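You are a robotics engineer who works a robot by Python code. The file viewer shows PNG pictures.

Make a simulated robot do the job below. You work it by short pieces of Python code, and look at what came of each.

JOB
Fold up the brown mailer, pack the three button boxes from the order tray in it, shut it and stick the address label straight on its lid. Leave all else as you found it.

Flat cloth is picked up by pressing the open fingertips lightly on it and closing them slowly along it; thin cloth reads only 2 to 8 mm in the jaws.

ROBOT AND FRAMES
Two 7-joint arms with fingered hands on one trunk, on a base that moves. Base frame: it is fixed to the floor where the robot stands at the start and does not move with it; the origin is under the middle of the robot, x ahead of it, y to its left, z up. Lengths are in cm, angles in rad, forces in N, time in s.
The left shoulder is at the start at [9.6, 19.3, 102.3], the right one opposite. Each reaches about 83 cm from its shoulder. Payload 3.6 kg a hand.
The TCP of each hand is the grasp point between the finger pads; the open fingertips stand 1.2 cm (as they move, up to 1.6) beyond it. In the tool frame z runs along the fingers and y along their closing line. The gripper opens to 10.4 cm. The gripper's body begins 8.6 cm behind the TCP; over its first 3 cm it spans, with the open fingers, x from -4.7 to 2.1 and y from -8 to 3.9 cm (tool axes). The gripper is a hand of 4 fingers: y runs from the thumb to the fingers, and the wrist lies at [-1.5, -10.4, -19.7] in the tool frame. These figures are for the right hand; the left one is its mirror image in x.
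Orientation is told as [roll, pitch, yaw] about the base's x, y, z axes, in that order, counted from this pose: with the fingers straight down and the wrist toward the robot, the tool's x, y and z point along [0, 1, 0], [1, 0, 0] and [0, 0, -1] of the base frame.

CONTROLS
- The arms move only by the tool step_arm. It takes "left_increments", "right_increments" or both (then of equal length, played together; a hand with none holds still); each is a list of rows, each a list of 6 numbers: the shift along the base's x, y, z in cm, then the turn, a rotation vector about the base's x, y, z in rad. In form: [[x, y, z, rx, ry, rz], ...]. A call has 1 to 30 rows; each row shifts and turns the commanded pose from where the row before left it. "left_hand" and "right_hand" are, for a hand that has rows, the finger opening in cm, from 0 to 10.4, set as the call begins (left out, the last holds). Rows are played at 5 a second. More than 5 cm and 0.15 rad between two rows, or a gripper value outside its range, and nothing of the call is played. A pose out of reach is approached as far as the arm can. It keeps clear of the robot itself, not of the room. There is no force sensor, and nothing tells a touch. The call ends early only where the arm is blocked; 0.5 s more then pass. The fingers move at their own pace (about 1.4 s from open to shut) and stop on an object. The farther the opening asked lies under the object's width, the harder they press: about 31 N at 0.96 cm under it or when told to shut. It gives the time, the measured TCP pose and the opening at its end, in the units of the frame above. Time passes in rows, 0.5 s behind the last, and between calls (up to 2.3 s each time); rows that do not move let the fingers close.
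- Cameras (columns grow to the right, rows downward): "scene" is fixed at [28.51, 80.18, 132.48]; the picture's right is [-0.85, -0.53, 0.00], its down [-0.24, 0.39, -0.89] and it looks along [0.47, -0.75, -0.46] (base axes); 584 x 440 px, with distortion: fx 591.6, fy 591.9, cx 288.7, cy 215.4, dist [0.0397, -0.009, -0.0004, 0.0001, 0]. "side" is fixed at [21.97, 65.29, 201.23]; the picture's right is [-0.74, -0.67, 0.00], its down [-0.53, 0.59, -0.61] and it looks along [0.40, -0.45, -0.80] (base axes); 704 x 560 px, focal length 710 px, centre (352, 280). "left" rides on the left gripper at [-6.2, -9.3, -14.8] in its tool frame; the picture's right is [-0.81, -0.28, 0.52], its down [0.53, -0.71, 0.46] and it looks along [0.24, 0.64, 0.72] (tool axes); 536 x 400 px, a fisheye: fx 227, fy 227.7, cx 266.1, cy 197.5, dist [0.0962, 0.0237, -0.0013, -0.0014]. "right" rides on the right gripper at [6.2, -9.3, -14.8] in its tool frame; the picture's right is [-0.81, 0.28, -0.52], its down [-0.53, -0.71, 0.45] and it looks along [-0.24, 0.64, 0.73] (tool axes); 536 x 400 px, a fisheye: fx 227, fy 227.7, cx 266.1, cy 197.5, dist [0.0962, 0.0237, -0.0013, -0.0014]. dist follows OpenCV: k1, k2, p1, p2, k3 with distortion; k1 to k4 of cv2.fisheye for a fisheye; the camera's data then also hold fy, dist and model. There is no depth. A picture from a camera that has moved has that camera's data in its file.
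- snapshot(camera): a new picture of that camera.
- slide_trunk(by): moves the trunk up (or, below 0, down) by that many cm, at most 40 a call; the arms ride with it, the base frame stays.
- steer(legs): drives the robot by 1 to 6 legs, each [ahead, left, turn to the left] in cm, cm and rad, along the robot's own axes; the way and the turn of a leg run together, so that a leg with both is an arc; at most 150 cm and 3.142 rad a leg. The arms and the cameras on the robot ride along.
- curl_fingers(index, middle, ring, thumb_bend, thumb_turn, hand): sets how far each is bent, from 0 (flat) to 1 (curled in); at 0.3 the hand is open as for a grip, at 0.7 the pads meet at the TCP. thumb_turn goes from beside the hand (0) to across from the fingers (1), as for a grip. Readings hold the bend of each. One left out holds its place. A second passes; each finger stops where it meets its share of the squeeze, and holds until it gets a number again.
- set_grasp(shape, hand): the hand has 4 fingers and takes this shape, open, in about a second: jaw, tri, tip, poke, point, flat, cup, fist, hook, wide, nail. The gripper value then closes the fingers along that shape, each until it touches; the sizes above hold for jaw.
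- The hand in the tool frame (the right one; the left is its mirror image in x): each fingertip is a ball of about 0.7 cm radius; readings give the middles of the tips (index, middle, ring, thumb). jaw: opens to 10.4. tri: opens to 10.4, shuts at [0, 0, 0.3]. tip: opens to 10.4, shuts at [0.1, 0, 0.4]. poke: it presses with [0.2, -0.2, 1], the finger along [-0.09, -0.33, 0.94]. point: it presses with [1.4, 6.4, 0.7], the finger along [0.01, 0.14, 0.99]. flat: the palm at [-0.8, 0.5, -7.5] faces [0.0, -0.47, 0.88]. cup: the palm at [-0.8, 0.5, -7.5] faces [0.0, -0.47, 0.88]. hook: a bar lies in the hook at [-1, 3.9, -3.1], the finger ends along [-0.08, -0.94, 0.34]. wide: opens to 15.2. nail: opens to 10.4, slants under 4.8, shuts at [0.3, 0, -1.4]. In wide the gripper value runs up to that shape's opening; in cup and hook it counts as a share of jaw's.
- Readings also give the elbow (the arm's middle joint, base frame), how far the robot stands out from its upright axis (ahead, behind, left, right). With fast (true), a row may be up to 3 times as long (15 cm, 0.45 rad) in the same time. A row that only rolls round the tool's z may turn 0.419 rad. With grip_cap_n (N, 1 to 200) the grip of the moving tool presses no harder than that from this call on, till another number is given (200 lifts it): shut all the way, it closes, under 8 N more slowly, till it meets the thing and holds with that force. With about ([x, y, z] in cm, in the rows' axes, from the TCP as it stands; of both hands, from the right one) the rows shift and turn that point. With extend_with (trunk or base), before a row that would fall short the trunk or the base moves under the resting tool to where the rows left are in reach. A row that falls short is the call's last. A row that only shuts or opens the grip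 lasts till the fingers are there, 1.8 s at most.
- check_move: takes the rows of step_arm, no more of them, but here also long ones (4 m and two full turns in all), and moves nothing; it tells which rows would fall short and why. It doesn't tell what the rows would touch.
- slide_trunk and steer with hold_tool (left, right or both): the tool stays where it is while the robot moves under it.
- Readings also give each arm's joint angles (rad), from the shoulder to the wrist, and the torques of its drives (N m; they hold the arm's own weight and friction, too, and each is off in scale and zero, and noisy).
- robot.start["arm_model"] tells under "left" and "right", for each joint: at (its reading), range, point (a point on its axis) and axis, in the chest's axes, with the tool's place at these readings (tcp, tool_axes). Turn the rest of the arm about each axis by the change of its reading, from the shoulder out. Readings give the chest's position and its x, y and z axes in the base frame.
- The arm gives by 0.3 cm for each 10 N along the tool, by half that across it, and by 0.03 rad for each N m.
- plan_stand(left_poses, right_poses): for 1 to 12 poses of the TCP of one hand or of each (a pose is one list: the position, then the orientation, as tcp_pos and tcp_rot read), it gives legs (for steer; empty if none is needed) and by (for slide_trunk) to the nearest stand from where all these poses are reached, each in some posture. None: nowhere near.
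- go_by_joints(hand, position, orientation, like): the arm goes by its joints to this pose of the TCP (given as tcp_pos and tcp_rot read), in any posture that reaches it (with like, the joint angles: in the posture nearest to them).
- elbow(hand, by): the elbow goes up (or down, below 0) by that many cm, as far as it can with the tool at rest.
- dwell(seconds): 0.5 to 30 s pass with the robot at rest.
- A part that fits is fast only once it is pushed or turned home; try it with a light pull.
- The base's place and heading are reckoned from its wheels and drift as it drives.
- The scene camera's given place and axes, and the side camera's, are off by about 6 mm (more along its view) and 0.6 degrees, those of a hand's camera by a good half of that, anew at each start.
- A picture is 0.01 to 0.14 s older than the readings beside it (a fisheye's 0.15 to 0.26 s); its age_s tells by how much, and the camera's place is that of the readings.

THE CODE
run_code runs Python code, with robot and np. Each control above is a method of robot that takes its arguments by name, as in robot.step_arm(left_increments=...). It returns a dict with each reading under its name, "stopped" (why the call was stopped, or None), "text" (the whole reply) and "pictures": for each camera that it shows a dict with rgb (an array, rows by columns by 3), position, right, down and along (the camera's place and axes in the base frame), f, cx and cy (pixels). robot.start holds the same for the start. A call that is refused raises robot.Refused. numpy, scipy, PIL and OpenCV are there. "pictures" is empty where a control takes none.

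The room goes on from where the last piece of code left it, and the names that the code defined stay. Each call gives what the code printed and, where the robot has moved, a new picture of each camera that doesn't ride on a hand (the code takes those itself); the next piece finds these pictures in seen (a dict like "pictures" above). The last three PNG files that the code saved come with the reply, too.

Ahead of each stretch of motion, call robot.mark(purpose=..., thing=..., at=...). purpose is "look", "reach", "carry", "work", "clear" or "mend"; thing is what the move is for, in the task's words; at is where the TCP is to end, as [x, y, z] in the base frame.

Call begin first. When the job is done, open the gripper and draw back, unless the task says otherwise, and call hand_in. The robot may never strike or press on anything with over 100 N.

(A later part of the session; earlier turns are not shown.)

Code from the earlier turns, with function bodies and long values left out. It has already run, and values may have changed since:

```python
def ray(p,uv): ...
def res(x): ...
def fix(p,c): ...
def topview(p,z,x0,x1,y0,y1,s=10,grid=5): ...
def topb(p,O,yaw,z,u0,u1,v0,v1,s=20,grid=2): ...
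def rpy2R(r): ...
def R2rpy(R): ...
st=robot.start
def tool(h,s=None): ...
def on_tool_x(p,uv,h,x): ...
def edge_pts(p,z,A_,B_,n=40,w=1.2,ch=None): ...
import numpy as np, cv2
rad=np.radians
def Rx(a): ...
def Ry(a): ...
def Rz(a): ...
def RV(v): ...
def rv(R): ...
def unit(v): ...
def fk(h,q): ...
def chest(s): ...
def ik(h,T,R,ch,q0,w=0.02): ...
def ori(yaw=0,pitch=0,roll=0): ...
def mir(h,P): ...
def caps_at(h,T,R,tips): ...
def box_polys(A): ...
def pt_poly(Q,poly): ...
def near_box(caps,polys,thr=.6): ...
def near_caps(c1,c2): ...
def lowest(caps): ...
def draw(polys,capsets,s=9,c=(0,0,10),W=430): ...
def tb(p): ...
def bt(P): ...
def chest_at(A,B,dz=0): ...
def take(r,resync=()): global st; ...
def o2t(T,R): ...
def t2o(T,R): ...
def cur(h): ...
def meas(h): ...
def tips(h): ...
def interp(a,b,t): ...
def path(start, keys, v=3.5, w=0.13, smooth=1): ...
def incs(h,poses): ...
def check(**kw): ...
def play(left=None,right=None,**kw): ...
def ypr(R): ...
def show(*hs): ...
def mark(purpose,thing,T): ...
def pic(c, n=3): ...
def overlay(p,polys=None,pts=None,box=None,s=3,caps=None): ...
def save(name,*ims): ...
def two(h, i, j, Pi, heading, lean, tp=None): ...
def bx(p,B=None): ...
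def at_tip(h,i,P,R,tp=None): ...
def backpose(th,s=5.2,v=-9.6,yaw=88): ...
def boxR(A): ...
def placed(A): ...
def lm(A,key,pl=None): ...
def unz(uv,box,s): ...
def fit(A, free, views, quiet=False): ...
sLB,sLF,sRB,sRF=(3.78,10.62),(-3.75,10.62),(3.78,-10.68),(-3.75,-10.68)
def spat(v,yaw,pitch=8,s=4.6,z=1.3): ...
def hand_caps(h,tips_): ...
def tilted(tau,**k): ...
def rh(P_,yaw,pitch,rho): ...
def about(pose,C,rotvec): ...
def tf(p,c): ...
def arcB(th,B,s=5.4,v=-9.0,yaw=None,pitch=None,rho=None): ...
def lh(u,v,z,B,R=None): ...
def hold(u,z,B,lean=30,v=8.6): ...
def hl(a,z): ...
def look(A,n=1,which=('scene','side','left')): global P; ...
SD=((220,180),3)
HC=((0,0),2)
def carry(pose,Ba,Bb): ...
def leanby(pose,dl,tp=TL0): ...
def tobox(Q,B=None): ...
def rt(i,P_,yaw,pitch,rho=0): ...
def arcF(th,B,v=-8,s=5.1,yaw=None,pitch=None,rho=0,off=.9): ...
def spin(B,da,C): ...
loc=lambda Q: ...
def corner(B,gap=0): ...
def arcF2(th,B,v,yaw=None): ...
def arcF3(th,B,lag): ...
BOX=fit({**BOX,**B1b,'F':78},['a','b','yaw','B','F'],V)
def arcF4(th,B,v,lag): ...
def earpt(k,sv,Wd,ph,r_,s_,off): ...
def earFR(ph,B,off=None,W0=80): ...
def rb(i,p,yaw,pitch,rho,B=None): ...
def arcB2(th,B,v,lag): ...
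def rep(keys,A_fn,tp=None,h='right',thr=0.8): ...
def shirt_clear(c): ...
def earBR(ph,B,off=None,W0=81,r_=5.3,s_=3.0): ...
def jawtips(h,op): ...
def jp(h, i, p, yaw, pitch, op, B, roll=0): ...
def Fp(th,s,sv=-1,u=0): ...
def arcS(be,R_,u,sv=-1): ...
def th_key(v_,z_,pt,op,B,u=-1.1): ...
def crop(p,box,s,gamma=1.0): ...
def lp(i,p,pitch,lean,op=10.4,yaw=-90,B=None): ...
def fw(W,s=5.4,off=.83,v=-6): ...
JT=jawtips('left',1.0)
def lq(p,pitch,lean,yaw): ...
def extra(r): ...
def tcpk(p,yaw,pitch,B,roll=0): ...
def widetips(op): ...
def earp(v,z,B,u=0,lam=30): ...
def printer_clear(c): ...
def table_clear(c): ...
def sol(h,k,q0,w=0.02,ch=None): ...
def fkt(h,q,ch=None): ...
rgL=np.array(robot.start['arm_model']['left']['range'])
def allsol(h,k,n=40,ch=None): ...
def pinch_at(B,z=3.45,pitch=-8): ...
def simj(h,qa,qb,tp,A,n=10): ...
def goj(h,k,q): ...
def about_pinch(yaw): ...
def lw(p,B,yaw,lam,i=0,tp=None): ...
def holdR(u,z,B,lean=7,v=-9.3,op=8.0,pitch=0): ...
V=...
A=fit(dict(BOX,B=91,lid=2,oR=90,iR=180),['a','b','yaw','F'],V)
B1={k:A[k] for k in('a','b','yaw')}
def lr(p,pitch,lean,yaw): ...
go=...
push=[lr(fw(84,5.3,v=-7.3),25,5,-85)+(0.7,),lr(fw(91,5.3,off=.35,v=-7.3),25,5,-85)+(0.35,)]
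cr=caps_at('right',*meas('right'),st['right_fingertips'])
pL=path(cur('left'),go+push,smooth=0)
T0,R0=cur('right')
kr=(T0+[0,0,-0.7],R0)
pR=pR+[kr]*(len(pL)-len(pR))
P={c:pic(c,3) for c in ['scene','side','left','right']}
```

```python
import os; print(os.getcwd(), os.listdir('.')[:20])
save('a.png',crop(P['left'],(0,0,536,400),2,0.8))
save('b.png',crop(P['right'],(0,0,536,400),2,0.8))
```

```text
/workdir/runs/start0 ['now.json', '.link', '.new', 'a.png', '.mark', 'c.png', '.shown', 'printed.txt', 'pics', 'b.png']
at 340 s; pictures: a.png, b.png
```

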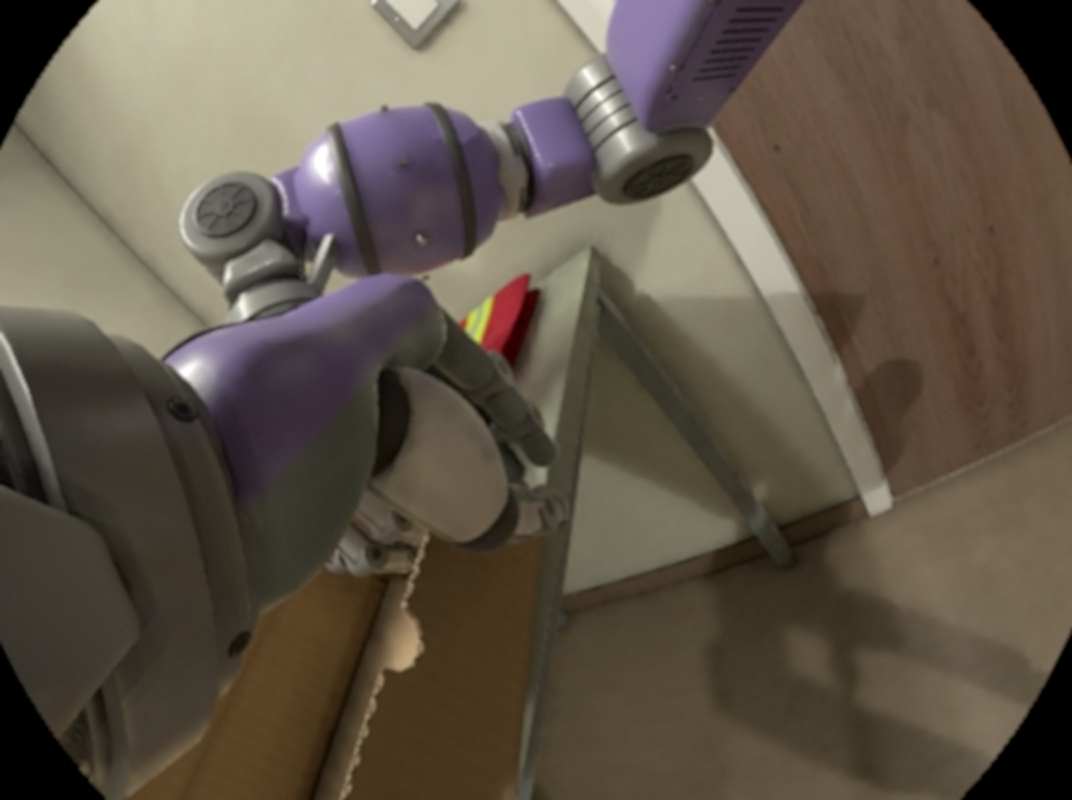

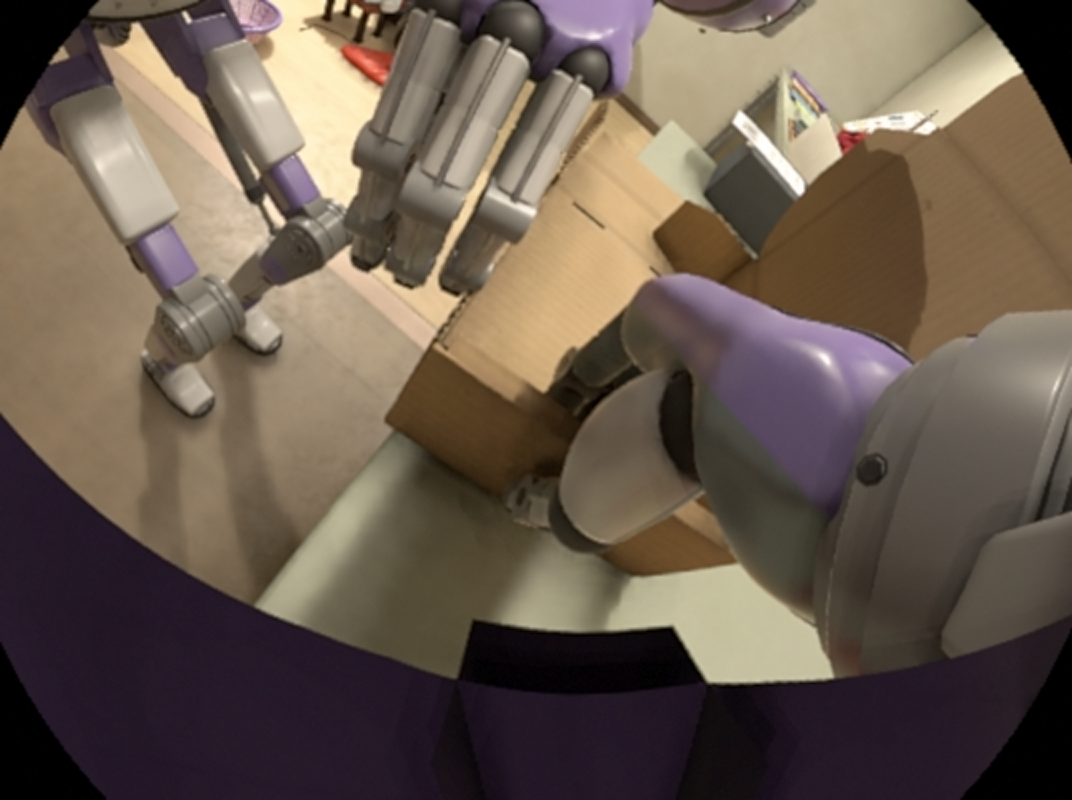

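```python
P={c:pic(c,6) for c in ['scene','side','left','right']}
A=dict(B1); A.update(a=5.1,b=1.1,yaw=6,F=92)
pl=placed(A)
save('a.png',crop(P['right'],(180,140,380,300),5,0.7))
save('b.png',overlay(P['right'],pl,None,(180,40,420,300),4))
save('c.png',overlay(P['side'],pl,None,(300,200,480,460),4))
```

```text
at 340 s; pictures: a.png, b.png, c.png
```

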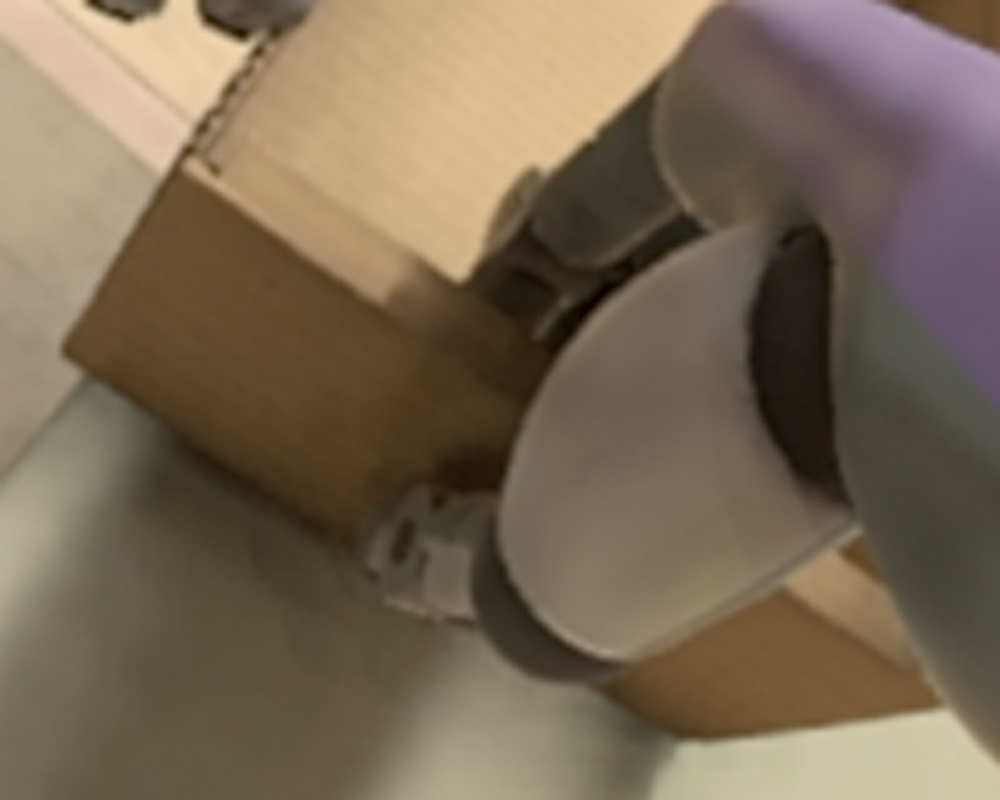

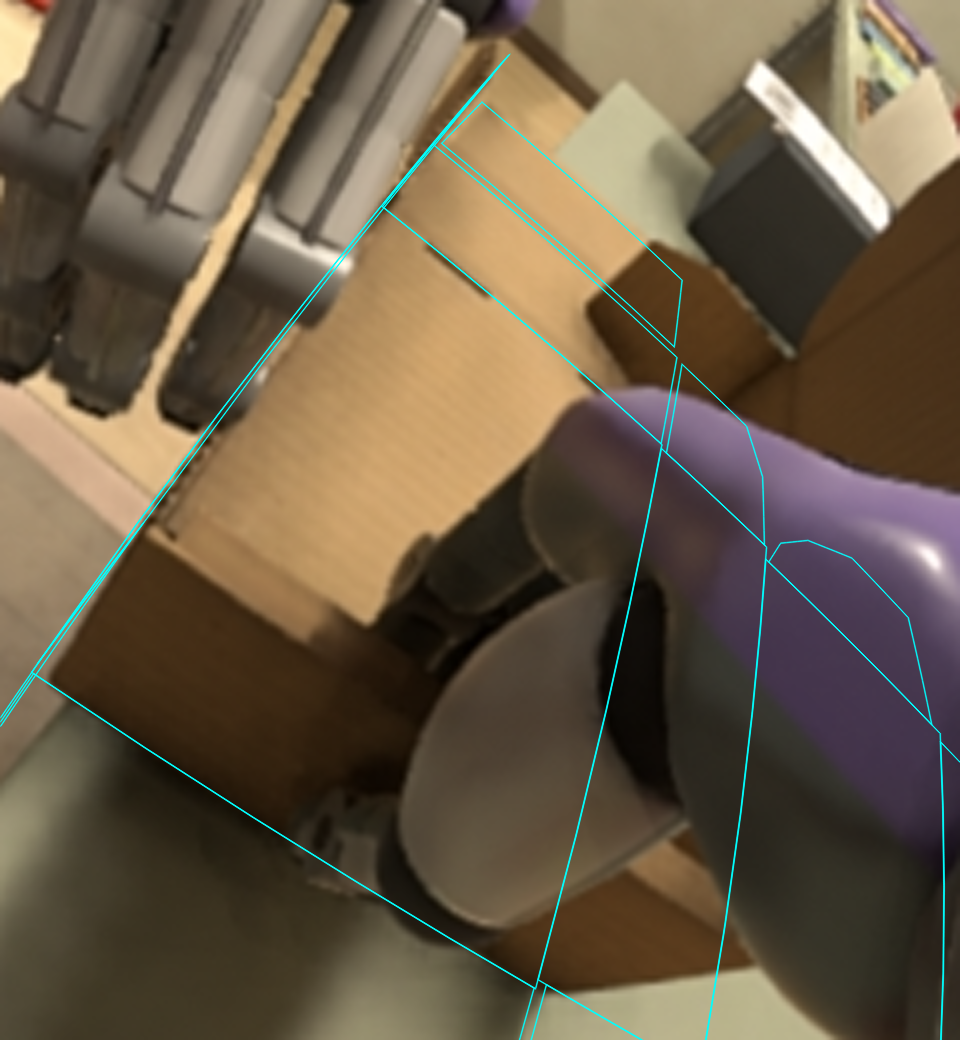

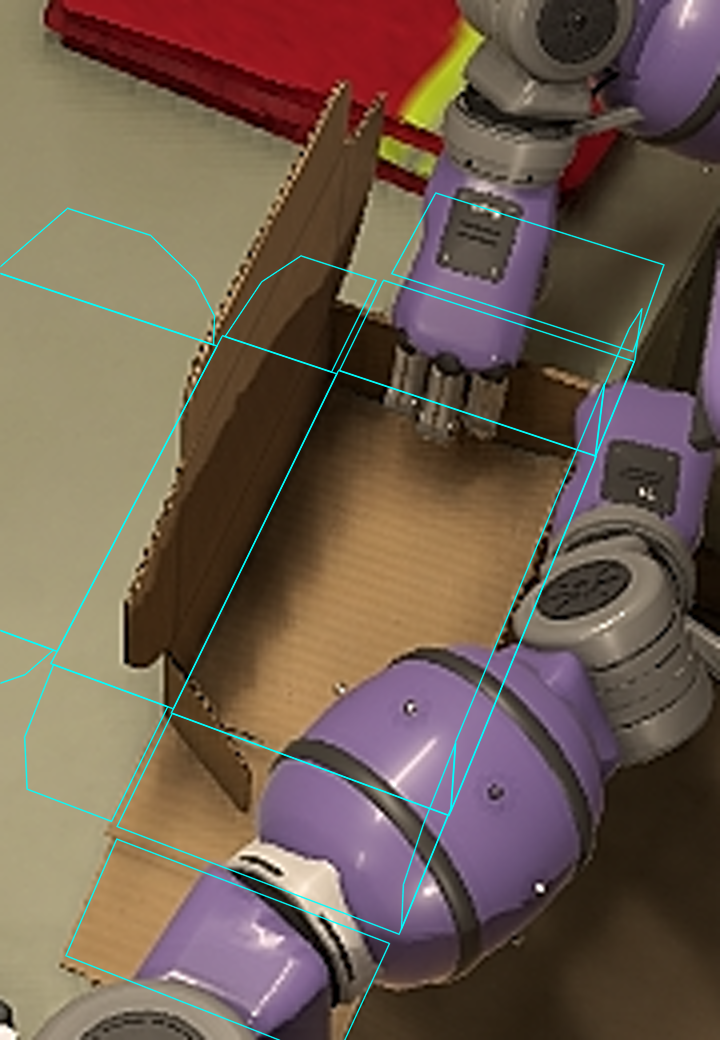

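```python
A=dict(BOX); A.update(a=5.1,b=1.1,yaw=6,F=92)
print(np.round([tobox(x,A) for x in placed(A)['oR']],2)); print(np.round([tobox(x,A) for x in placed(A)['iL']],2))
A=fit(A,['a','b','yaw','oR'],[(P['right'],(180,140),5,[(('oR',0),(65,352)),(('oR',1),(188,160)),(('oR',3),(700,740))]),(P['right'],(180,40),4,[('sLF',(458,272))]),(P['side'],(300,200),4,[(('iL',2),(62,966))])])
print(A)
pl=placed(A)
save('a.png',overlay(P['right'],pl,None,(180,40,420,300),4))
save('b.png',overlay(P['side'],pl,None,(300,200,480,460),4))
```

```text
[[ -7.1  -11.2    0.15]
 [ -7.1  -11.2    6.75]
 [  7.1  -11.2    6.75]
 [  7.1  -11.2    0.15]]
[[-6.85 18.4   0.15]
 [-6.6  24.7   0.15]
 [ 6.6  24.7   0.15]
 [ 6.85 18.4   0.15]]
Traceback (most recent call last):
  File "code133", line 3, in <module>
    A=fit(A,['a','b','yaw','oR'],[(P['right'],(180,140),5,[(('oR',0),(65,352)),(('oR',1),(188,160)),(('oR',3),(700,740))]),(P['right'],(180,40),4,[('sLF',(458,272))]),(P['side'],(300,200),4,[(('iL',2),(62,966))])])
KeyError: 's'
at 340 s; pictures: none, as the robot has not moved
```

```python
import dis
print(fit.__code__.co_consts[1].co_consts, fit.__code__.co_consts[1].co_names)
for nm in ['lm','landmark','LM']:
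    if nm in globals(): print(nm, globals()[nm])
def lmk(A,l):
    if isinstance(l,str):
        sv=1 if l[1]=='L' else -1; su=1 if l[2]=='B' else -1
        return bx([3.75*su,10.65*sv,.12],A)
    if isinstance(l[0],str): return placed(A)[l[0]][l[1]]
    return bx(l,A)
from scipy.optimize import least_squares
def fit2(A,free,views):
    def f(x):
        B=dict(A); B.update(zip(free,x)); out=[]
        for p,o,s,L in views:
            for l,uv in L:
                X=lmk(B,l); d=ray(p,(np.array(uv)+.5)/s-.5+np.array(o))[0]; w=X-p['position']; out+=list(w-d*(w@d))
        return np.array(out)
    r=least_squares(f,[A.get(k,0) for k in free],loss='soft_l1',f_scale=.2); B=dict(A); B.update({k:round(float(v),2) for k,v in zip(free,r.x)})
    print({k:B[k] for k in free},'res',np.round(np.linalg.norm(r.fun.reshape(-1,3),axis=1),2)); return B
A=fit2(A,['a','b','yaw','oR'],[(P['right'],(180,140),5,[(('oR',0),(65,352)),(('oR',1),(188,160)),(('oR',3),(700,740))]),(P['right'],(180,40),4,[('sLF',(458,272))]),(P['side'],(300,200),4,[(('iL',2),(62,966))])])
pl=placed(A)
save('a.png',overlay(P['right'],pl,None,(180,40,420,300),4))
save('b.png',overlay(P['side'],pl,None,(300,200,480,460),4))
```

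```text
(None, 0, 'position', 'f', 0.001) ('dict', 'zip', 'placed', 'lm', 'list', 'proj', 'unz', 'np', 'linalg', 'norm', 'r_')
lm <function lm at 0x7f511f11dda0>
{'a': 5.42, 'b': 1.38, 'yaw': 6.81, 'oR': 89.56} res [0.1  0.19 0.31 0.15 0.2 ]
at 340 s; pictures: a.png, b.png
```

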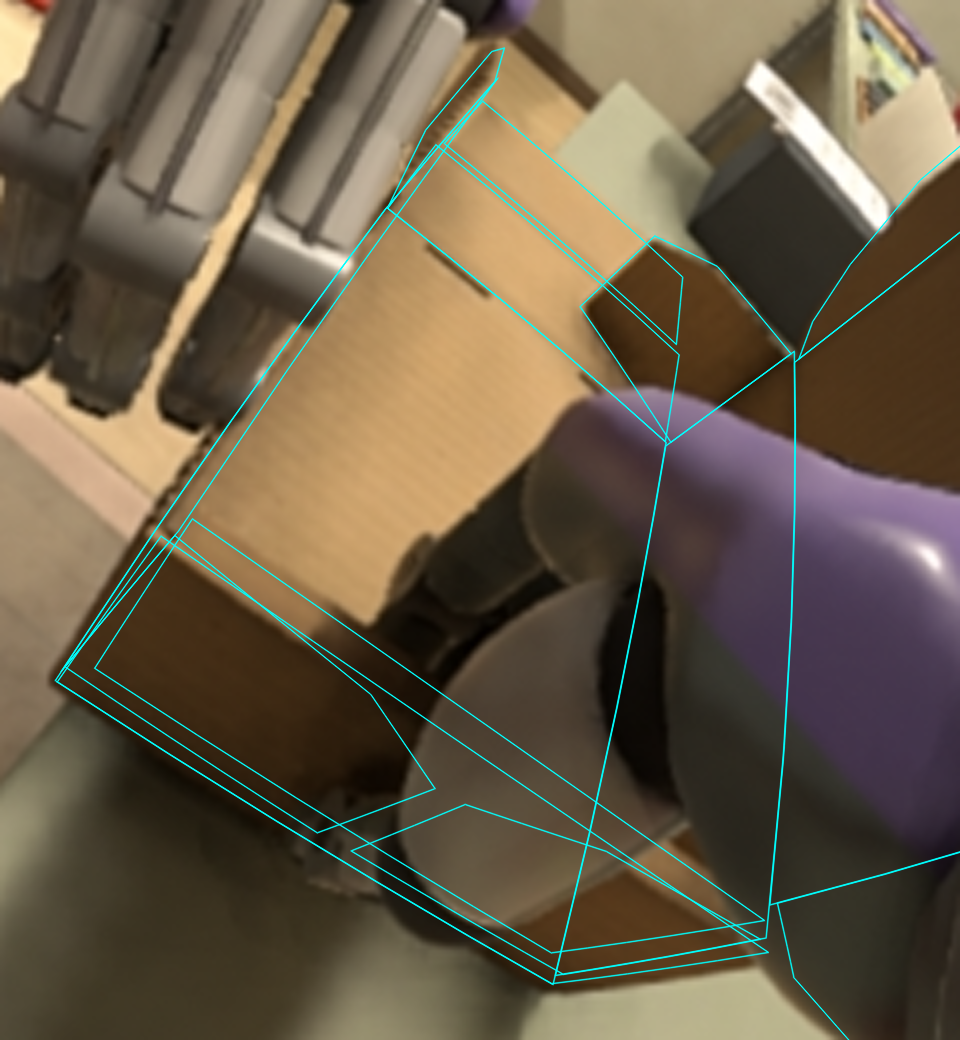

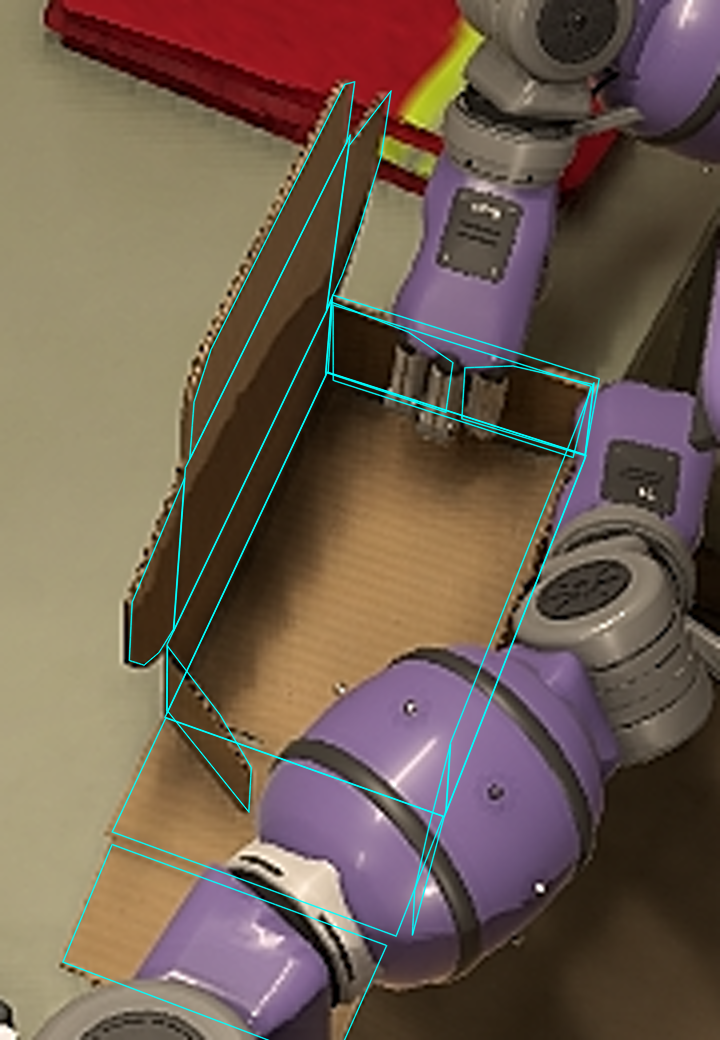

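```python
BOX.update(a=5.38,b=1.33,yaw=6.7,F=92); B1=dict(a=5.38,b=1.33,yaw=6.7)
print(np.round([tobox(x) for x in tips('right')],2))
Tr,Rr=meas('right'); cR=caps_at('right',Tr,Rr,np.array(st['right_fingertips']))
for c in cR: print(c[0],np.round(tobox(c[1]),1),np.round(tobox(c[2]),1),c[3])
print(np.round(rgL,2))
qL=np.array(st['left_joints']) if 'left_joints' in st else None
print([k for k in st.keys()])
```

```text
[[ -1.61 -10.07   2.16]
 [  0.03  -9.93   2.4 ]
 [  1.76  -9.8    2.69]
 [ -1.05 -11.87   2.54]]
index1 [-1.9 -7.4  9.8] [-1.8 -7.9  5.5] 0.8
index2 [-1.8 -7.9  5.5] [ -1.6 -10.1   2.2] 0.72
middle1 [-0.  -6.8  9.6] [-0.  -6.6  5.1] 0.8
middle2 [-0.  -6.6  5.1] [ 0.  -9.9  2.4] 0.72
ring1 [ 1.9 -7.3  9.8] [ 1.8 -6.9  5.6] 0.8
ring2 [ 1.8 -6.9  5.6] [ 1.8 -9.8  2.7] 0.72
thumb1 [ -1.3 -13.2  11.6] [ -1.3 -12.8   8.9] 1.45
thumb2 [ -1.2 -12.6   7.8] [ -1.  -11.9   2.5] 0.8
palm [-1.8 -8.2 11. ] [ -1.8 -12.2  13.6] 1.7
palm [-0.  -8.2 11. ] [  0.  -12.2  13.7] 1.7
palm [ 1.8 -8.1 11. ] [  1.8 -12.1  13.7] 1.7
heel [ -1.  -12.2  13.7] [ -1.  -14.7  14.7] 2.3
heel [  1.2 -12.1  13.8] [  1.2 -14.7  14.7] 2.3
flange [  0.3 -16.2  17.3] [  0.3 -16.9  18.5] 3.9
wrist [  1.3 -19.7  23.2] [ -0.7 -19.8  23.1] 5.2
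cam [ -7.3 -19.5  18.5] [ -7.7 -20.2  19.5] 1.9
camarm [ -2.7 -17.3  18.7] [ -7.5 -19.7  18.9] 0.8
[[-1.15  2.97]
 [-0.4   2.57]
 [-2.57  2.57]
 [ 0.03  2.51]
 [-2.86  2.86]
 [-2.01  2.01]
 [-3.    3.  ]]
['stopped', 'text', 'time_s', 'left_tcp_pos', 'left_tcp_rot', 'left_opening', 'left_shape', 'left_bend', 'left_fingertips', 'left_joint angles', 'left_joint torques', 'left_elbow', 'right_tcp_pos', 'right_tcp_rot', 'right_opening', 'right_shape', 'right_bend', 'right_fingertips', 'right_joint angles', 'right_joint torques', 'right_elbow', 'trunk travel left (down, up)', 'robot x, y, heading', 'stands out', 'chest position', 'chest axes', 'pictures', 'arm_model', "left joints allow a turn about the tool's z of", "right joints allow a turn about the tool's z of", 'left hand out of reach, approached as far as the arm can']
at 340 s; pictures: none, as the robot has not moved
```

```python
qL=np.array(st['left_joint angles']); TLc=np.array([[-0.63,0.95,0.5],[1.07,1.0,0.45],[2.73,1.0,0.03],[-0.03,-1.1,0.3]])
pl=placed(BOX); res=[]
for hd in [-110,-90,-75,-60,-45,-30,-15,0]:
  for pt in [-10,0,10,20,30,40]:
    for ro in [0,10,20,30,40]:
        k=at_tip('left',3,bx([-5.3,-10.5,7.55],B1),ori(hd+B1['yaw'],pt,ro),TLc)
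        c=caps_at('left',k[0],k[1],TLc); d=near_caps(c,cR)
        tp=np.array([tobox(k[0]+k[1]@t) for t in TLc])
        if d[0]<0.8: continue
        nb=near_box([x for x in c if not x[0].startswith('thumb2')],pl,0.5)
        s_=sol('left',k,qL); q=s_[0]; T,R,pts=fkt('left',q)
        e=np.linalg.norm(T-k[0])+10*np.linalg.norm(rv(R@k[1].T))
        w=k[0]+k[1]@np.array([1.5,-10.4,-19.7]); lev=np.linalg.norm((w-bx([-5.3,-10.5,7.55],B1))[:2])
        res.append((lev,hd,pt,ro,d,nb,round(e,1),np.round(q,2),np.round(tp[:3],1).tolist(),np.round(pts[3])))
res.sort(key=lambda x:x[0])
for r_ in res[:40]: print(round(r_[0],1),*r_[1:])
```

```text
13.3 -110 -10 40 (0.9, 'ring2', 'thumb1') {('index2', 'oR'): 0.3} 0.0 [ 2.55  0.   -1.74  1.95  1.06 -0.91  0.15] [[-6.3, -12.2, 6.7], [-5.2, -12.9, 7.8], [-4.3, -13.4, 9.1]] [-3. 27. 32.]
14.9 -110 0 40 (0.8, 'ring2', 'thumb1') {('index2', 'oR'): 0.4} 0.0 [ 2.48  0.1  -1.74  2.03  0.87 -0.82  0.3 ] [[-6.3, -12.3, 7.0], [-5.1, -12.8, 8.1], [-4.2, -13.1, 9.5]] [-2. 30. 30.]
at 340 s; pictures: none, as the robot has not moved
```

```python
qR=np.array(st['right_joint angles']); TRc=np.array(st['right_fingertips'])
Tc,Rc=cur('right'); print(np.round(Tc,2),np.round(ypr(Rc),1))
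vax=Rz(rad(B1['yaw']))@np.array([0,1.,0])
piv=Tc+Rc@((TRc[0]+TRc[3])/2)
def leanR(lam,dz=0,dp=0):
    Q=RV(-vax*rad(lam)); R=Q@Rc@RV(np.array([0,0,0.])); 
    uax=Rz(rad(B1['yaw']))@np.array([1.,0,0]); R=Q@RV(uax*rad(dp))@Rc
    return piv-R@((TRc[0]+TRc[3])/2)+[0,0,dz],R
for lam in [0,15,25,32,40]:
    k=leanR(lam); s_=sol('right',k,qR); q=s_[0]; T,R,pts=fkt('right',q)
    c=caps_at('right',k[0]+[0,0,1],k[1],TRc)
    print(lam,np.round(q,2),round(np.linalg.norm(T-k[0]),2),'elbow',np.round(pts[3]),'wrist',np.round(pts[5]),np.round([tobox(k[0]+[0,0,1]+k[1]@t) for t in TRc],1).tolist(),near_box(c,pl,0.3))
k=leanR(32); cR2=caps_at('right',k[0]+[0,0,1],k[1],TRc); res=[]
for u in [2,3,4]:
 for hd in [-110,-100,-90,-80,-70]:
  for pt in [-20,-10,0,10,20]:
    for ro in [0,5,10,15,20]:
        p=bx([u,-10.5,7.55],B1); k=at_tip('left',3,p,ori(hd+B1['yaw'],pt,ro),TLc)
        c=caps_at('left',k[0],k[1],TLc); d=near_caps(c,cR2)
        tp=np.array([tobox(k[0]+k[1]@t) for t in TLc])
        if d[0]<0.6: continue
        nb=near_box(c,{n:pl[n] for n in ['B','lid','tuck','dR','dL']},2.5); m=min(nb.values()) if nb else 2.5
        if m<0.6: continue
        w=k[0]+k[1]@np.array([1.5,-10.4,-19.7]); lev=np.linalg.norm((w-p)[:2])
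        res.append((min(d[0],m),round(lev,1),u,hd,pt,ro,d,m,k,np.round(tp[:3],1).tolist()))
res.sort(key=lambda x:-x[0]+0.05*x[1])
for r_ in res[:20]:
    k=r_[8]; q=sol('left',k,qL)[0]; T,R,pts=fkt('left',q)
    print(*r_[:8],r_[9],np.round(q,2),round(np.linalg.norm(T-k[0]),1))
```

```text
[ 5.45 -9.93  1.6 ] [97.7 -5.   0. ]
0 [ 1.51  0.88 -0.61  1.82  1.7  -1.71 -0.91] 0.0 elbow [-15. -32.  10.] wrist [  8. -18.  22.] [[-1.8, -10.1, 2.2], [-0.2, -10.0, 2.4], [1.6, -9.9, 2.6], [-1.2, -11.9, 2.5]] {('index2', 'eFR'): 0.1, ('index2', 'iR'): -0.2, ('middle2', 'eFR'): 0.3, ('middle2', 'iR'): -0.1, ('ring2', 'iR'): 0.0, ('thumb2', 'eFR'): 0.2, ('thumb2', 'oR'): -0.1}
15 [ 1.35  1.   -0.5   2.04  1.62 -1.49 -0.98] 0.0 elbow [-19. -35.  10.] wrist [  3. -19.  22.] [[-1.7, -10.1, 2.1], [-0.2, -10.0, 2.7], [1.4, -9.9, 3.4], [-1.3, -11.9, 2.6]] {('index2', 'eFR'): 0.1, ('index2', 'iR'): -0.2, ('middle2', 'eFR'): 0.3, ('middle2', 'iR'): -0.1, ('ring2', 'iR'): 0.0, ('thumb2', 'eFR'): 0.2, ('thumb2', 'oR'): -0.1}
25 [ 1.23  1.12 -0.44  2.17  1.56 -1.28 -1.04] 0.0 elbow [-22. -37.  11.] wrist [ -1. -19.  21.] [[-1.7, -10.1, 2.1], [-0.3, -10.0, 3.0], [1.2, -9.9, 3.9], [-1.3, -11.9, 2.6]] {('index2', 'eFR'): 0.1, ('index2', 'iR'): -0.2, ('middle2', 'eFR'): 0.2, ('middle2', 'iR'): -0.1, ('ring2', 'iR'): 0.0, ('thumb2', 'eFR'): 0.2, ('thumb2', 'oR'): -0.1}
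32 [ 1.12  1.21 -0.41  2.25  1.52 -1.1  -1.08] 0.0 elbow [-24. -38.  13.] wrist [ -3. -20.  20.] [[-1.7, -10.1, 2.0], [-0.4, -10.0, 3.1], [0.9, -9.9, 4.2], [-1.4, -11.9, 2.7]] {('index2', 'eFR'): 0.1, ('index2', 'iR'): -0.2, ('middle2', 'eFR'): 0.2, ('middle2', 'iR'): -0.1, ('ring2', 'iR'): 0.0, ('thumb2', 'eFR'): 0.2, ('thumb2', 'oR'): -0.1}
40 [ 1.13  1.39 -0.57  2.33  1.47 -0.78 -1.09] 0.0 elbow [-27. -39.  17.] wrist [ -6. -20.  19.] [[-1.6, -10.1, 2.0], [-0.5, -10.0, 3.3], [0.7, -9.9, 4.6], [-1.4, -11.9, 2.7]] {('index1', 'F'): 0.1, ('index2', 'eFR'): 0.1, ('index2', 'iR'): -0.2, ('middle2', 'eFR'): 0.2, ('middle2', 'iR'): -0.1, ('ring2', 'iR'): 0.0, ('thumb2', 'eFR'): 0.2, ('thumb2', 'oR'): -0.1}
1.0 4.2 2 -80 -20 15 (1.7, 'thumb1', 'palm') 1.0 [[1.8, -12.4, 6.5], [3.4, -12.3, 7.0], [5.0, -12.3, 7.7]] [ 2.33 -0.22 -1.48  1.19  1.4  -1.4   0.02] 0.0
1.0 4.2 3 -100 -20 15 (1.0, 'palm', 'heel') 1.0 [[2.2, -12.2, 6.5], [3.7, -12.7, 7.0], [5.2, -13.2, 7.7]] [ 2.34 -0.18 -1.5   1.19  1.54 -1.31 -0.37] 0.0
1.1 6.8 2 -80 -10 15 (1.3, 'thumb1', 'palm') 1.1 [[1.8, -12.5, 6.9], [3.4, -12.4, 7.3], [4.9, -12.3, 8.1]] [ 2.31 -0.08 -1.48  1.41  1.33 -1.25  0.15] 0.0
0.9 4.2 2 -90 -20 15 (0.9, 'palm', 'heel') 1.6 [[1.5, -12.3, 6.5], [3.1, -12.5, 7.0], [4.6, -12.8, 7.7]] [ 2.31 -0.19 -1.46  1.22  1.43 -1.37 -0.15] 0.0
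1.0 6.8 2 -90 -10 15 (1.0, 'palm', 'heel') 1.5 [[1.5, -12.5, 6.9], [3.1, -12.6, 7.3], [4.6, -12.7, 8.1]] [ 2.28 -0.06 -1.45  1.4   1.39 -1.23 -0.06] 0.0
1.1 10.0 2 -90 0 15 (1.1, 'thumb1', 'palm') 1.5 [[1.5, -12.5, 7.2], [3.1, -12.6, 7.7], [4.6, -12.6, 8.5]] [ 2.27  0.06 -1.48  1.56  1.35 -1.03  0.03] 0.0
0.7 2.7 2 -90 -20 10 (1.7, 'palm', 'heel') 0.7 [[1.4, -12.3, 6.6], [3.1, -12.5, 6.9], [4.7, -12.7, 7.5]] [ 2.3  -0.21 -1.44  1.13  1.49 -1.4  -0.18] 0.0
0.8 5.8 2 -80 -20 20 (0.8, 'palm', 'heel') 1.3 [[1.8, -12.4, 6.5], [3.4, -12.3, 7.1], [4.9, -12.4, 8.0]] [ 2.36 -0.21 -1.53  1.26  1.36 -1.37  0.05] 0.0
1.0 10.0 2 -80 0 15 (1.0, 'thumb1', 'palm') 1.0 [[1.8, -12.6, 7.2], [3.4, -12.4, 7.7], [4.9, -12.1, 8.5]] [ 2.32  0.04 -1.53  1.58  1.25 -1.06  0.29] 0.0
0.7 5.8 2 -70 -20 20 (1.4, 'thumb1', 'palm') 0.7 [[2.1, -12.4, 6.5], [3.7, -12.1, 7.1], [5.2, -11.9, 8.0]] [ 2.34 -0.25 -1.5   1.21  1.3  -1.45  0.2 ] 0.0
0.7 5.8 3 -90 -20 20 (1.0, 'palm', 'heel') 0.7 [[2.5, -12.3, 6.5], [4.1, -12.6, 7.1], [5.5, -12.9, 8.0]] [ 2.35 -0.18 -1.52  1.26  1.41 -1.32 -0.15] 0.0
0.8 7.9 2 -80 -10 20 (0.8, 'thumb1', 'palm') 1.3 [[1.9, -12.5, 6.8], [3.4, -12.4, 7.4], [4.9, -12.3, 8.4]] [ 2.34 -0.08 -1.53  1.46  1.27 -1.23  0.19] 0.0
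0.6 4.2 3 -90 -20 15 (1.9, 'palm', 'heel') 0.6 [[2.5, -12.3, 6.5], [4.1, -12.5, 7.0], [5.6, -12.8, 7.7]] [ 2.33 -0.2  -1.49  1.18  1.47 -1.35 -0.18] 0.0
1.0 13.1 2 -90 10 15 (1.0, 'thumb1', 'palm') 1.5 [[1.5, -12.6, 7.6], [3.1, -12.5, 8.1], [4.6, -12.4, 8.9]] [ 2.27  0.17 -1.54  1.68  1.28 -0.81  0.13] 0.0
0.6 7.9 3 -90 -10 20 (1.1, 'palm', 'heel') 0.6 [[2.5, -12.5, 6.8], [4.1, -12.6, 7.4], [5.5, -12.8, 8.4]] [ 2.31 -0.05 -1.49  1.44  1.33 -1.19 -0.05] 0.0
0.8 12.8 2 -80 10 10 (1.2, 'thumb1', 'palm') 0.8 [[1.8, -12.6, 7.6], [3.5, -12.3, 8.0], [5.0, -11.9, 8.6]] [ 2.29  0.16 -1.55  1.68  1.22 -0.85  0.37] 0.0
0.6 9.5 2 -80 0 10 (1.5, 'thumb1', 'palm') 0.6 [[1.8, -12.6, 7.2], [3.5, -12.4, 7.6], [5.0, -12.1, 8.3]] [ 2.27  0.04 -1.47  1.53  1.32 -1.08  0.22] 0.0
0.9 15.9 2 -90 20 15 (0.9, 'thumb1', 'palm') 1.5 [[1.5, -12.5, 7.9], [3.1, -12.4, 8.4], [4.6, -12.1, 9.2]] [ 2.36  0.26 -1.72  1.78  1.13 -0.5   0.37] 0.0
0.6 10.8 3 -100 0 20 (0.8, 'palm', 'heel') 0.6 [[2.2, -12.4, 7.2], [3.7, -12.8, 7.8], [5.1, -13.0, 8.7]] [ 2.25  0.08 -1.47  1.55  1.39 -0.98 -0.22] 0.0
0.6 10.8 3 -90 0 20 (1.3, 'palm', 'heel') 0.6 [[2.5, -12.5, 7.2], [4.1, -12.6, 7.8], [5.5, -12.6, 8.7]] [ 2.31  0.06 -1.53  1.58  1.28 -0.99  0.06] 0.0
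at 340 s; pictures: none, as the robot has not moved
```

```python
TLn=np.array(st['left_fingertips'])
def lth(p,hd=-87,pt=0,ro=14,B=None): 
    B=B or B1; return at_tip('left',3,bx(p,B),ori(hd+B['yaw'],pt,ro),TLn)
print(np.round([tobox(x) for x in tips('left')],2))
kL=[lth([-10.9,-4.0,6.0],-83,24,5),lth([-9.5,-0.5,10.5],-84,20,7),lth([-3,0.5,11.5],-86,12,11),lth([1.6,-3.5,10.8],-87,5,14),lth([2.1,-8,9.8],-87,1,14),lth([2.1,-10.5,8.6])]
pL=path(cur('left'),kL,v=2.6)
print(type(pL),len(pL), type(pL[0]))
n=len(pL)
lam=np.interp(np.arange(1,n+1),[0,3,n-4,n],[0,0,33,33])
lam=33*(lambda s:s*s*(3-2*s))(lam/33)*0.5+lam*0.5
pR=[leanR(l,-0.1*l/33) for l in lam]
for i,(a_,b_) in enumerate(zip(pL,pR)):
    c1=caps_at('left',a_[0],a_[1],TLn); c2=caps_at('right',b_[0]+[0,0,1],b_[1],TRc)
    print(i,np.round(tobox(a_[0]),1),round(lam[i]),near_caps(c1,c2),near_box(c1,pl,1.2))
print(check(left=pL,right=pR))
```

```text
[[-11.23  -8.15   4.54]
 [ -9.52  -7.89   4.79]
 [ -7.95  -7.37   5.27]
 [-10.9   -5.72   3.79]]
<class 'list'> 17 <class 'tuple'>
0 [-10.7  -6.6   4.9] 0 (3.6, 'ring1', 'palm') {('ring2', 'F'): 0.2}
1 [-10.7  -6.    5.7] 0 (3.6, 'ring1', 'palm') {('ring2', 'F'): 0.3}
2 [-10.6  -5.    6.9] 0 (3.7, 'ring1', 'palm') {('ring2', 'F'): 0.5}
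3 [-10.3  -3.9   8.3] 2 (3.7, 'ring2', 'palm') {}
4 [-9.8 -2.8  9.8] 5 (3.9, 'ring2', 'palm') {}
5 [-9.  -1.9 10.9] 9 (4.1, 'ring2', 'palm') {}
6 [-7.2 -1.3 11.5] 12 (3.7, 'middle2', 'palm') {}
7 [-5.1 -1.  11.8] 16 (3.5, 'middle2', 'palm') {}
8 [-3.1 -1.2 11.9] 21 (3.0, 'middle2', 'palm') {}
9 [-1.4 -2.1 11.8] 24 (2.3, 'middle2', 'palm') {}
10 [ 0.1 -3.4 11.5] 28 (1.6, 'index2', 'palm') {}
11 [ 1.3 -5.  11.1] 31 (1.7, 'index2', 'palm') {}
12 [ 1.9 -7.1 10.7] 33 (2.1, 'index2', 'ring1') {}
13 [ 2.1 -9.1 10.1] 33 (2.3, 'thumb2', 'ring1') {}
14 [  2.1 -10.6   9.5] 33 (2.4, 'thumb2', 'palm') {}
15 [  2.1 -11.5   9.1] 33 (2.1, 'thumb1', 'palm') {('ring2', 'dR'): 1.2}
16 [  2.1 -11.8   8.9] 33 (2.0, 'thumb1', 'palm') {('ring2', 'dR'): 1.2, ('thumb2', 'oR'): 1.2, ('thumb2', 'iR'): 1.1}
left left hand would fall short: row 16 (row 16: the arm would meet the other arm; short by 0.4 cm and 0.0 rad; the last pose is in reach with the trunk moved by 5.0 cm; with extend_with the robot looks for a place from which the rows are in reach)
left fingertips at the last pose, as now bent (base frame): [[72.4, -9.2, 88.5], [73.9, -8.6, 89.0], [75.3, -7.9, 89.8], [72.0, -6.7, 88.8]]
right every row is in reach
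right fingertips at the last pose, as now bent (base frame): [[68.0, -7.9, 81.4], [69.2, -7.3, 82.5], [70.4, -6.8, 83.6], [68.9, -9.4, 82.0]]
None
at 340 s; pictures: scene, side
```

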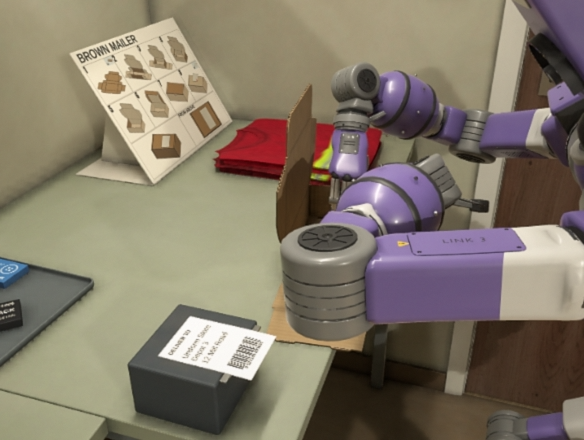

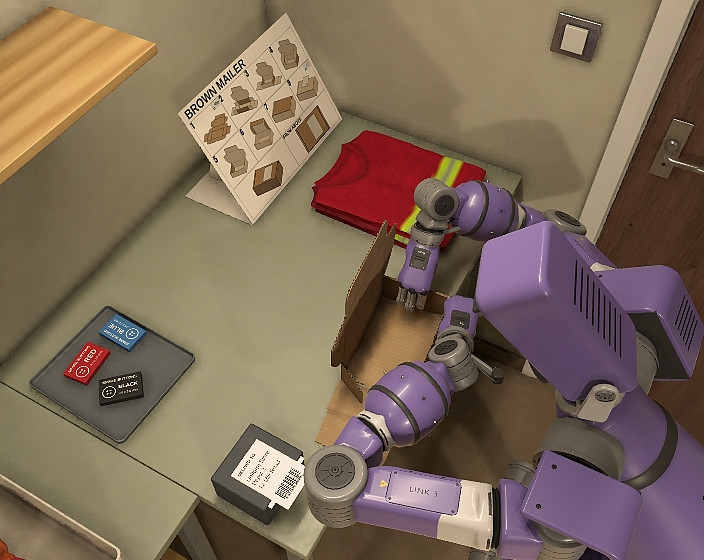

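```python
def rows_of(start,keys):
    out=[];T0,R0=t2o(*start)
    for k in keys:
        T1,R1=t2o(k[0],k[1]); out.append([float(x) for x in np.r_[T1-T0,rv(R1@R0.T)]]); T0,R0=T1,R1
    return out
def chk(L=None,R=None):
    kw={}
    if L is not None: kw['left_increments']=rows_of(cur('left'),L)
    if R is not None: kw['right_increments']=rows_of(cur('right'),R)
    r=robot.check_move(**kw)
    return [l[:150] for l in r['text'].split('\n') if 'fingertips' not in l and l.strip()]
import itertools
for lamR,dp in [(33,0),(38,0),(33,12),(38,12)]:
    kr=leanR(lamR,0,dp); print(lamR,dp,np.round(ypr(kr[1]),1),near_box(caps_at('right',kr[0]+[0,0,1],kr[1],TRc),{n:pl[n] for n in ['F','oR']},0.8))
    for u,hd,pt,ro in [(2.6,-87,0,14),(2.6,-87,15,12),(2.6,-87,25,10),(3.2,-100,20,10)]:
        L=[kL[0],kL[1],lth([-3,0.5,11.5],hd,pt,ro),lth([u,-3.5,10.8],hd,pt,ro),lth([u,-10.5,8.6],hd,pt,ro),lth([u,-10.5,7.5],hd,pt,ro),lth([u,-10.5,6.5],hd,pt,ro),lth([u,-10.5,5.5],hd,pt,ro)]
        R_=[cur('right'),cur('right'),leanR(lamR/2,0,dp/2)]+[kr]*5
        c=caps_at('left',*lth([u,-10.5,7.3],hd,pt,ro),TLn)
        print('  ',u,hd,pt,ro,near_box(c,{n:pl[n] for n in ['B','lid','tuck','dR']},1.5),chk(L,R_)[0][:110])
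```

```text
33 0 [ 94.8  -4.7 -33.1] {('index2', 'oR'): 0.4, ('middle2', 'oR'): 0.5, ('ring2', 'oR'): 0.6, ('thumb1', 'oR'): 0.6, ('thumb2', 'oR'): -0.1}
   2.6 -87 0 14 {('ring1', 'dR'): 0.9, ('ring2', 'dR'): 0.8, ('palm', 'dR'): 1.0, ('wrist', 'tuck'): 1.1} every row is in reach
   2.6 -87 15 12 {('ring1', 'dR'): 0.8, ('ring2', 'dR'): 0.7, ('palm', 'lid'): 1.2, ('palm', 'dR'): 0.9, ('wrist', 'tuck'): 0.7} every row is in reach
   2.6 -87 25 10 {('ring1', 'lid'): 1.5, ('ring1', 'dR'): 0.7, ('ring2', 'dR'): 0.7, ('palm', 'lid'): 0.8, ('palm', 'dR'): 0.8, ('heel', 'lid'): 1.4, ('flange', 'lid'): 1.5, ('wrist', 'lid'): 0.5, ('wrist', 'tuck'): 0.3} every row is in reach
   3.2 -100 20 10 {('ring1', 'dR'): 0.8, ('ring2', 'dR'): 0.6, ('palm', 'lid'): -0.3, ('palm', 'tuck'): 1.2, ('palm', 'dR'): 0.1, ('heel', 'lid'): -0.6, ('heel', 'tuck'): 1.0, ('flange', 'lid'): -1.5, ('flange', 'tuck'): -1.4, ('wrist', 'lid'): -2.3, ('wrist', 'tuck'): -3.9} every row is in reach
38 0 [ 94.4  -4.5 -38.1] {('index1', 'F'): 0.3, ('index2', 'oR'): 0.4, ('middle2', 'oR'): 0.5, ('ring2', 'oR'): 0.6, ('thumb1', 'oR'): 0.4, ('thumb2', 'oR'): -0.1, ('palm', 'F'): 0.5}
   2.6 -87 0 14 {('ring1', 'dR'): 0.9, ('ring2', 'dR'): 0.8, ('palm', 'dR'): 1.0, ('wrist', 'tuck'): 1.1} every row is in reach
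   2.6 -87 15 12 {('ring1', 'dR'): 0.8, ('ring2', 'dR'): 0.7, ('palm', 'lid'): 1.2, ('palm', 'dR'): 0.9, ('wrist', 'tuck'): 0.7} every row is in reach
   2.6 -87 25 10 {('ring1', 'lid'): 1.5, ('ring1', 'dR'): 0.7, ('ring2', 'dR'): 0.7, ('palm', 'lid'): 0.8, ('palm', 'dR'): 0.8, ('heel', 'lid'): 1.4, ('flange', 'lid'): 1.5, ('wrist', 'lid'): 0.5, ('wrist', 'tuck'): 0.3} every row is in reach
   3.2 -100 20 10 {('ring1', 'dR'): 0.8, ('ring2', 'dR'): 0.6, ('palm', 'lid'): -0.3, ('palm', 'tuck'): 1.2, ('palm', 'dR'): 0.1, ('heel', 'lid'): -0.6, ('heel', 'tuck'): 1.0, ('flange', 'lid'): -1.5, ('flange', 'tuck'): -1.4, ('wrist', 'lid'): -2.3, ('wrist', 'tuck'): -3.9} every row is in reach
33 12 [101.3   5.3 -33.4] {('index2', 'oR'): 0.4, ('middle2', 'oR'): 0.5, ('ring2', 'oR'): 0.5, ('thumb2', 'oR'): -0.1}
   2.6 -87 0 14 {('ring1', 'dR'): 0.9, ('ring2', 'dR'): 0.8, ('palm', 'dR'): 1.0, ('wrist', 'tuck'): 1.1} every row is in reach
   2.6 -87 15 12 {('ring1', 'dR'): 0.8, ('ring2', 'dR'): 0.7, ('palm', 'lid'): 1.2, ('palm', 'dR'): 0.9, ('wrist', 'tuck'): 0.7} every row is in reach
   2.6 -87 25 10 {('ring1', 'lid'): 1.5, ('ring1', 'dR'): 0.7, ('ring2', 'dR'): 0.7, ('palm', 'lid'): 0.8, ('palm', 'dR'): 0.8, ('heel', 'lid'): 1.4, ('flange', 'lid'): 1.5, ('wrist', 'lid'): 0.5, ('wrist', 'tuck'): 0.3} every row is in reach
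   3.2 -100 20 10 {('ring1', 'dR'): 0.8, ('ring2', 'dR'): 0.6, ('palm', 'lid'): -0.3, ('palm', 'tuck'): 1.2, ('palm', 'dR'): 0.1, ('heel', 'lid'): -0.6, ('heel', 'tuck'): 1.0, ('flange', 'lid'): -1.5, ('flange', 'tuck'): -1.4, ('wrist', 'lid'): -2.3, ('wrist', 'tuck'): -3.9} every row is in reach
38 12 [101.8   4.9 -38.4] {('index1', 'F'): 0.3, ('index2', 'oR'): 0.4, ('middle2', 'oR'): 0.5, ('ring2', 'oR'): 0.5, ('thumb2', 'oR'): -0.1}
   2.6 -87 0 14 {('ring1', 'dR'): 0.9, ('ring2', 'dR'): 0.8, ('palm', 'dR'): 1.0, ('wrist', 'tuck'): 1.1} every row is in reach
   2.6 -87 15 12 {('ring1', 'dR'): 0.8, ('ring2', 'dR'): 0.7, ('palm', 'lid'): 1.2, ('palm', 'dR'): 0.9, ('wrist', 'tuck'): 0.7} every row is in reach
   2.6 -87 25 10 {('ring1', 'lid'): 1.5, ('ring1', 'dR'): 0.7, ('ring2', 'dR'): 0.7, ('palm', 'lid'): 0.8, ('palm', 'dR'): 0.8, ('heel', 'lid'): 1.4, ('flange', 'lid'): 1.5, ('wrist', 'lid'): 0.5, ('wrist', 'tuck'): 0.3} every row is in reach
   3.2 -100 20 10 {('ring1', 'dR'): 0.8, ('ring2', 'dR'): 0.6, ('palm', 'lid'): -0.3, ('palm', 'tuck'): 1.2, ('palm', 'dR'): 0.1, ('heel', 'lid'): -0.6, ('heel', 'tuck'): 1.0, ('flange', 'lid'): -1.5, ('flange', 'tuck'): -1.4, ('wrist', 'lid'): -2.3, ('wrist', 'tuck'): -3.9} every row is in reach
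at 340 s; pictures: scene, side
```

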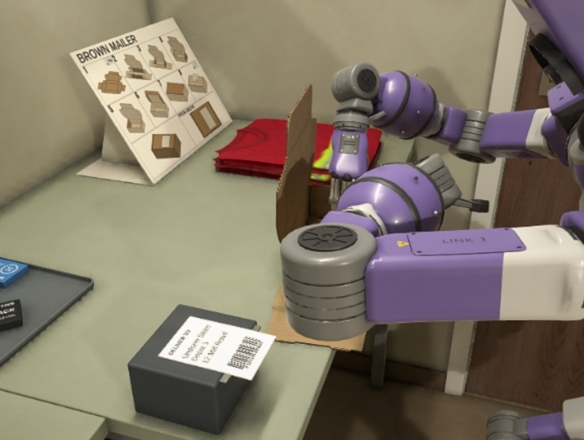

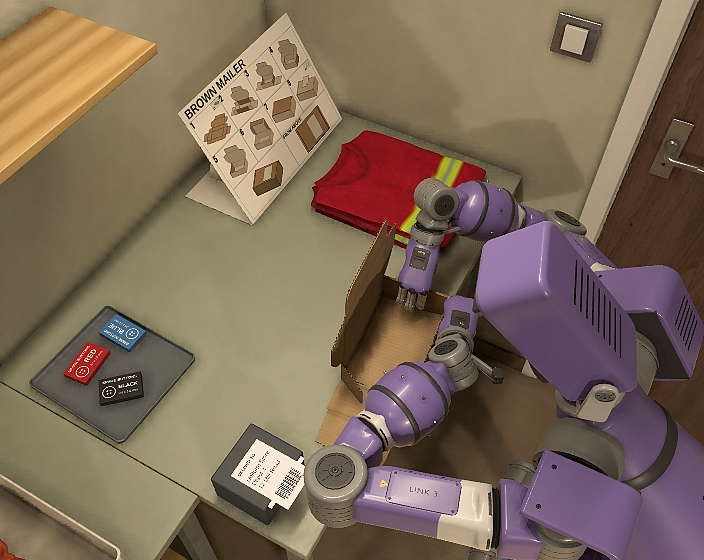

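```python
kL=[lth([-10.9,-4.0,6.0],-83,24,5),lth([-9.5,-0.5,10.5],-84,20,7),lth([-3,0.5,11.5],-86,13,11),lth([1.7,-3.5,10.8],-87,7,14),lth([2.3,-8,9.6],-87,4,14),lth([2.3,-10.5,8.4],-87,3,14)]
pL=path(cur('left'),kL,v=2.6); n=len(pL)
lam=np.interp(np.arange(1,n+1),[0,3,n-4,n],[0,0,1,1]); lam=32*(0.5*lam*lam*(3-2*lam)+0.5*lam)
pR=[leanR(l,-0.15*min(l/8,1),0.1*l) for l in lam]
print(chk(pL,pR))
mark('reach','top of the mailer\'s right wall',pL[-1][0])
r=play(left=pL,right=pR,grip_cap_n=14); print(extra(r)); show()
print(np.round([tobox(x) for x in tips('left')],2)); print(np.round([tobox(x) for x in tips('right')],2))
look(BOX,3,('side','left','right'))
```

```text
['every row is in reach']
(None, ['time_s: 344.3'])
left tcp [ 9.32 -9.97  8.87] ypr [-80.4   3.3  13.8] err [0.26 0.16 0.1 ] [-0.3  0.2 -0.1] open 0.92 wide [0.66, 0.66, 0.66, 0.66, 1.0]
   tips [[9.0, -11.22, 8.22], [10.66, -10.97, 8.74], [12.25, -10.79, 9.63], [9.15, -8.67, 8.5]] tool [[-0.68, 1.14, 0.57], [1.07, 1.2, 0.47], [2.83, 1.34, -0.01], [-0.03, -1.33, 0.3]]
   q [2.536, 0.073, -1.763, 1.567, 1.573, -0.73, 0.131] tq [13.74, 2.05, 6.56, -0.41, -0.18, 0.73, 0.01] elbow [-2. 29. 31.]
right tcp [ 5.24 -9.82  2.14] ypr [ 96.6  -2.5 -32.4] err [-0.04  0.14  0.59] [-0.4 -0.3  0.1] open 1.18 jaw [0.68, 0.67, 0.67, 0.67, 1.0]
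   tips [[4.64, -8.64, 1.49], [6.24, -8.45, 2.53], [7.39, -8.22, 3.74], [5.46, -10.55, 2.03]] tool [[0.71, 1.26, 0.26], [-1.21, 1.22, 0.24], [-2.84, 1.27, -0.16], [-0.03, -0.75, 0.19]]
   q [1.054, 1.169, -0.295, 2.229, 1.585, -1.138, -1.143] tq [4.2, 7.25, 1.44, 1.0, 0.03, -0.63, 0.17] elbow [-25. -38.  11.]
[[  2.13 -12.89   8.22]
 [  3.81 -12.83   8.74]
 [  5.41 -12.84   9.63]
 [  2.57 -10.37   8.5 ]]
[[ -1.89  -9.82   1.49]
 [ -0.28  -9.82   2.53]
 [  0.88  -9.72   3.74]
 [ -1.31 -11.81   2.03]]
at 344 s; pictures: scene, side, a.png, b.png, c.png
```

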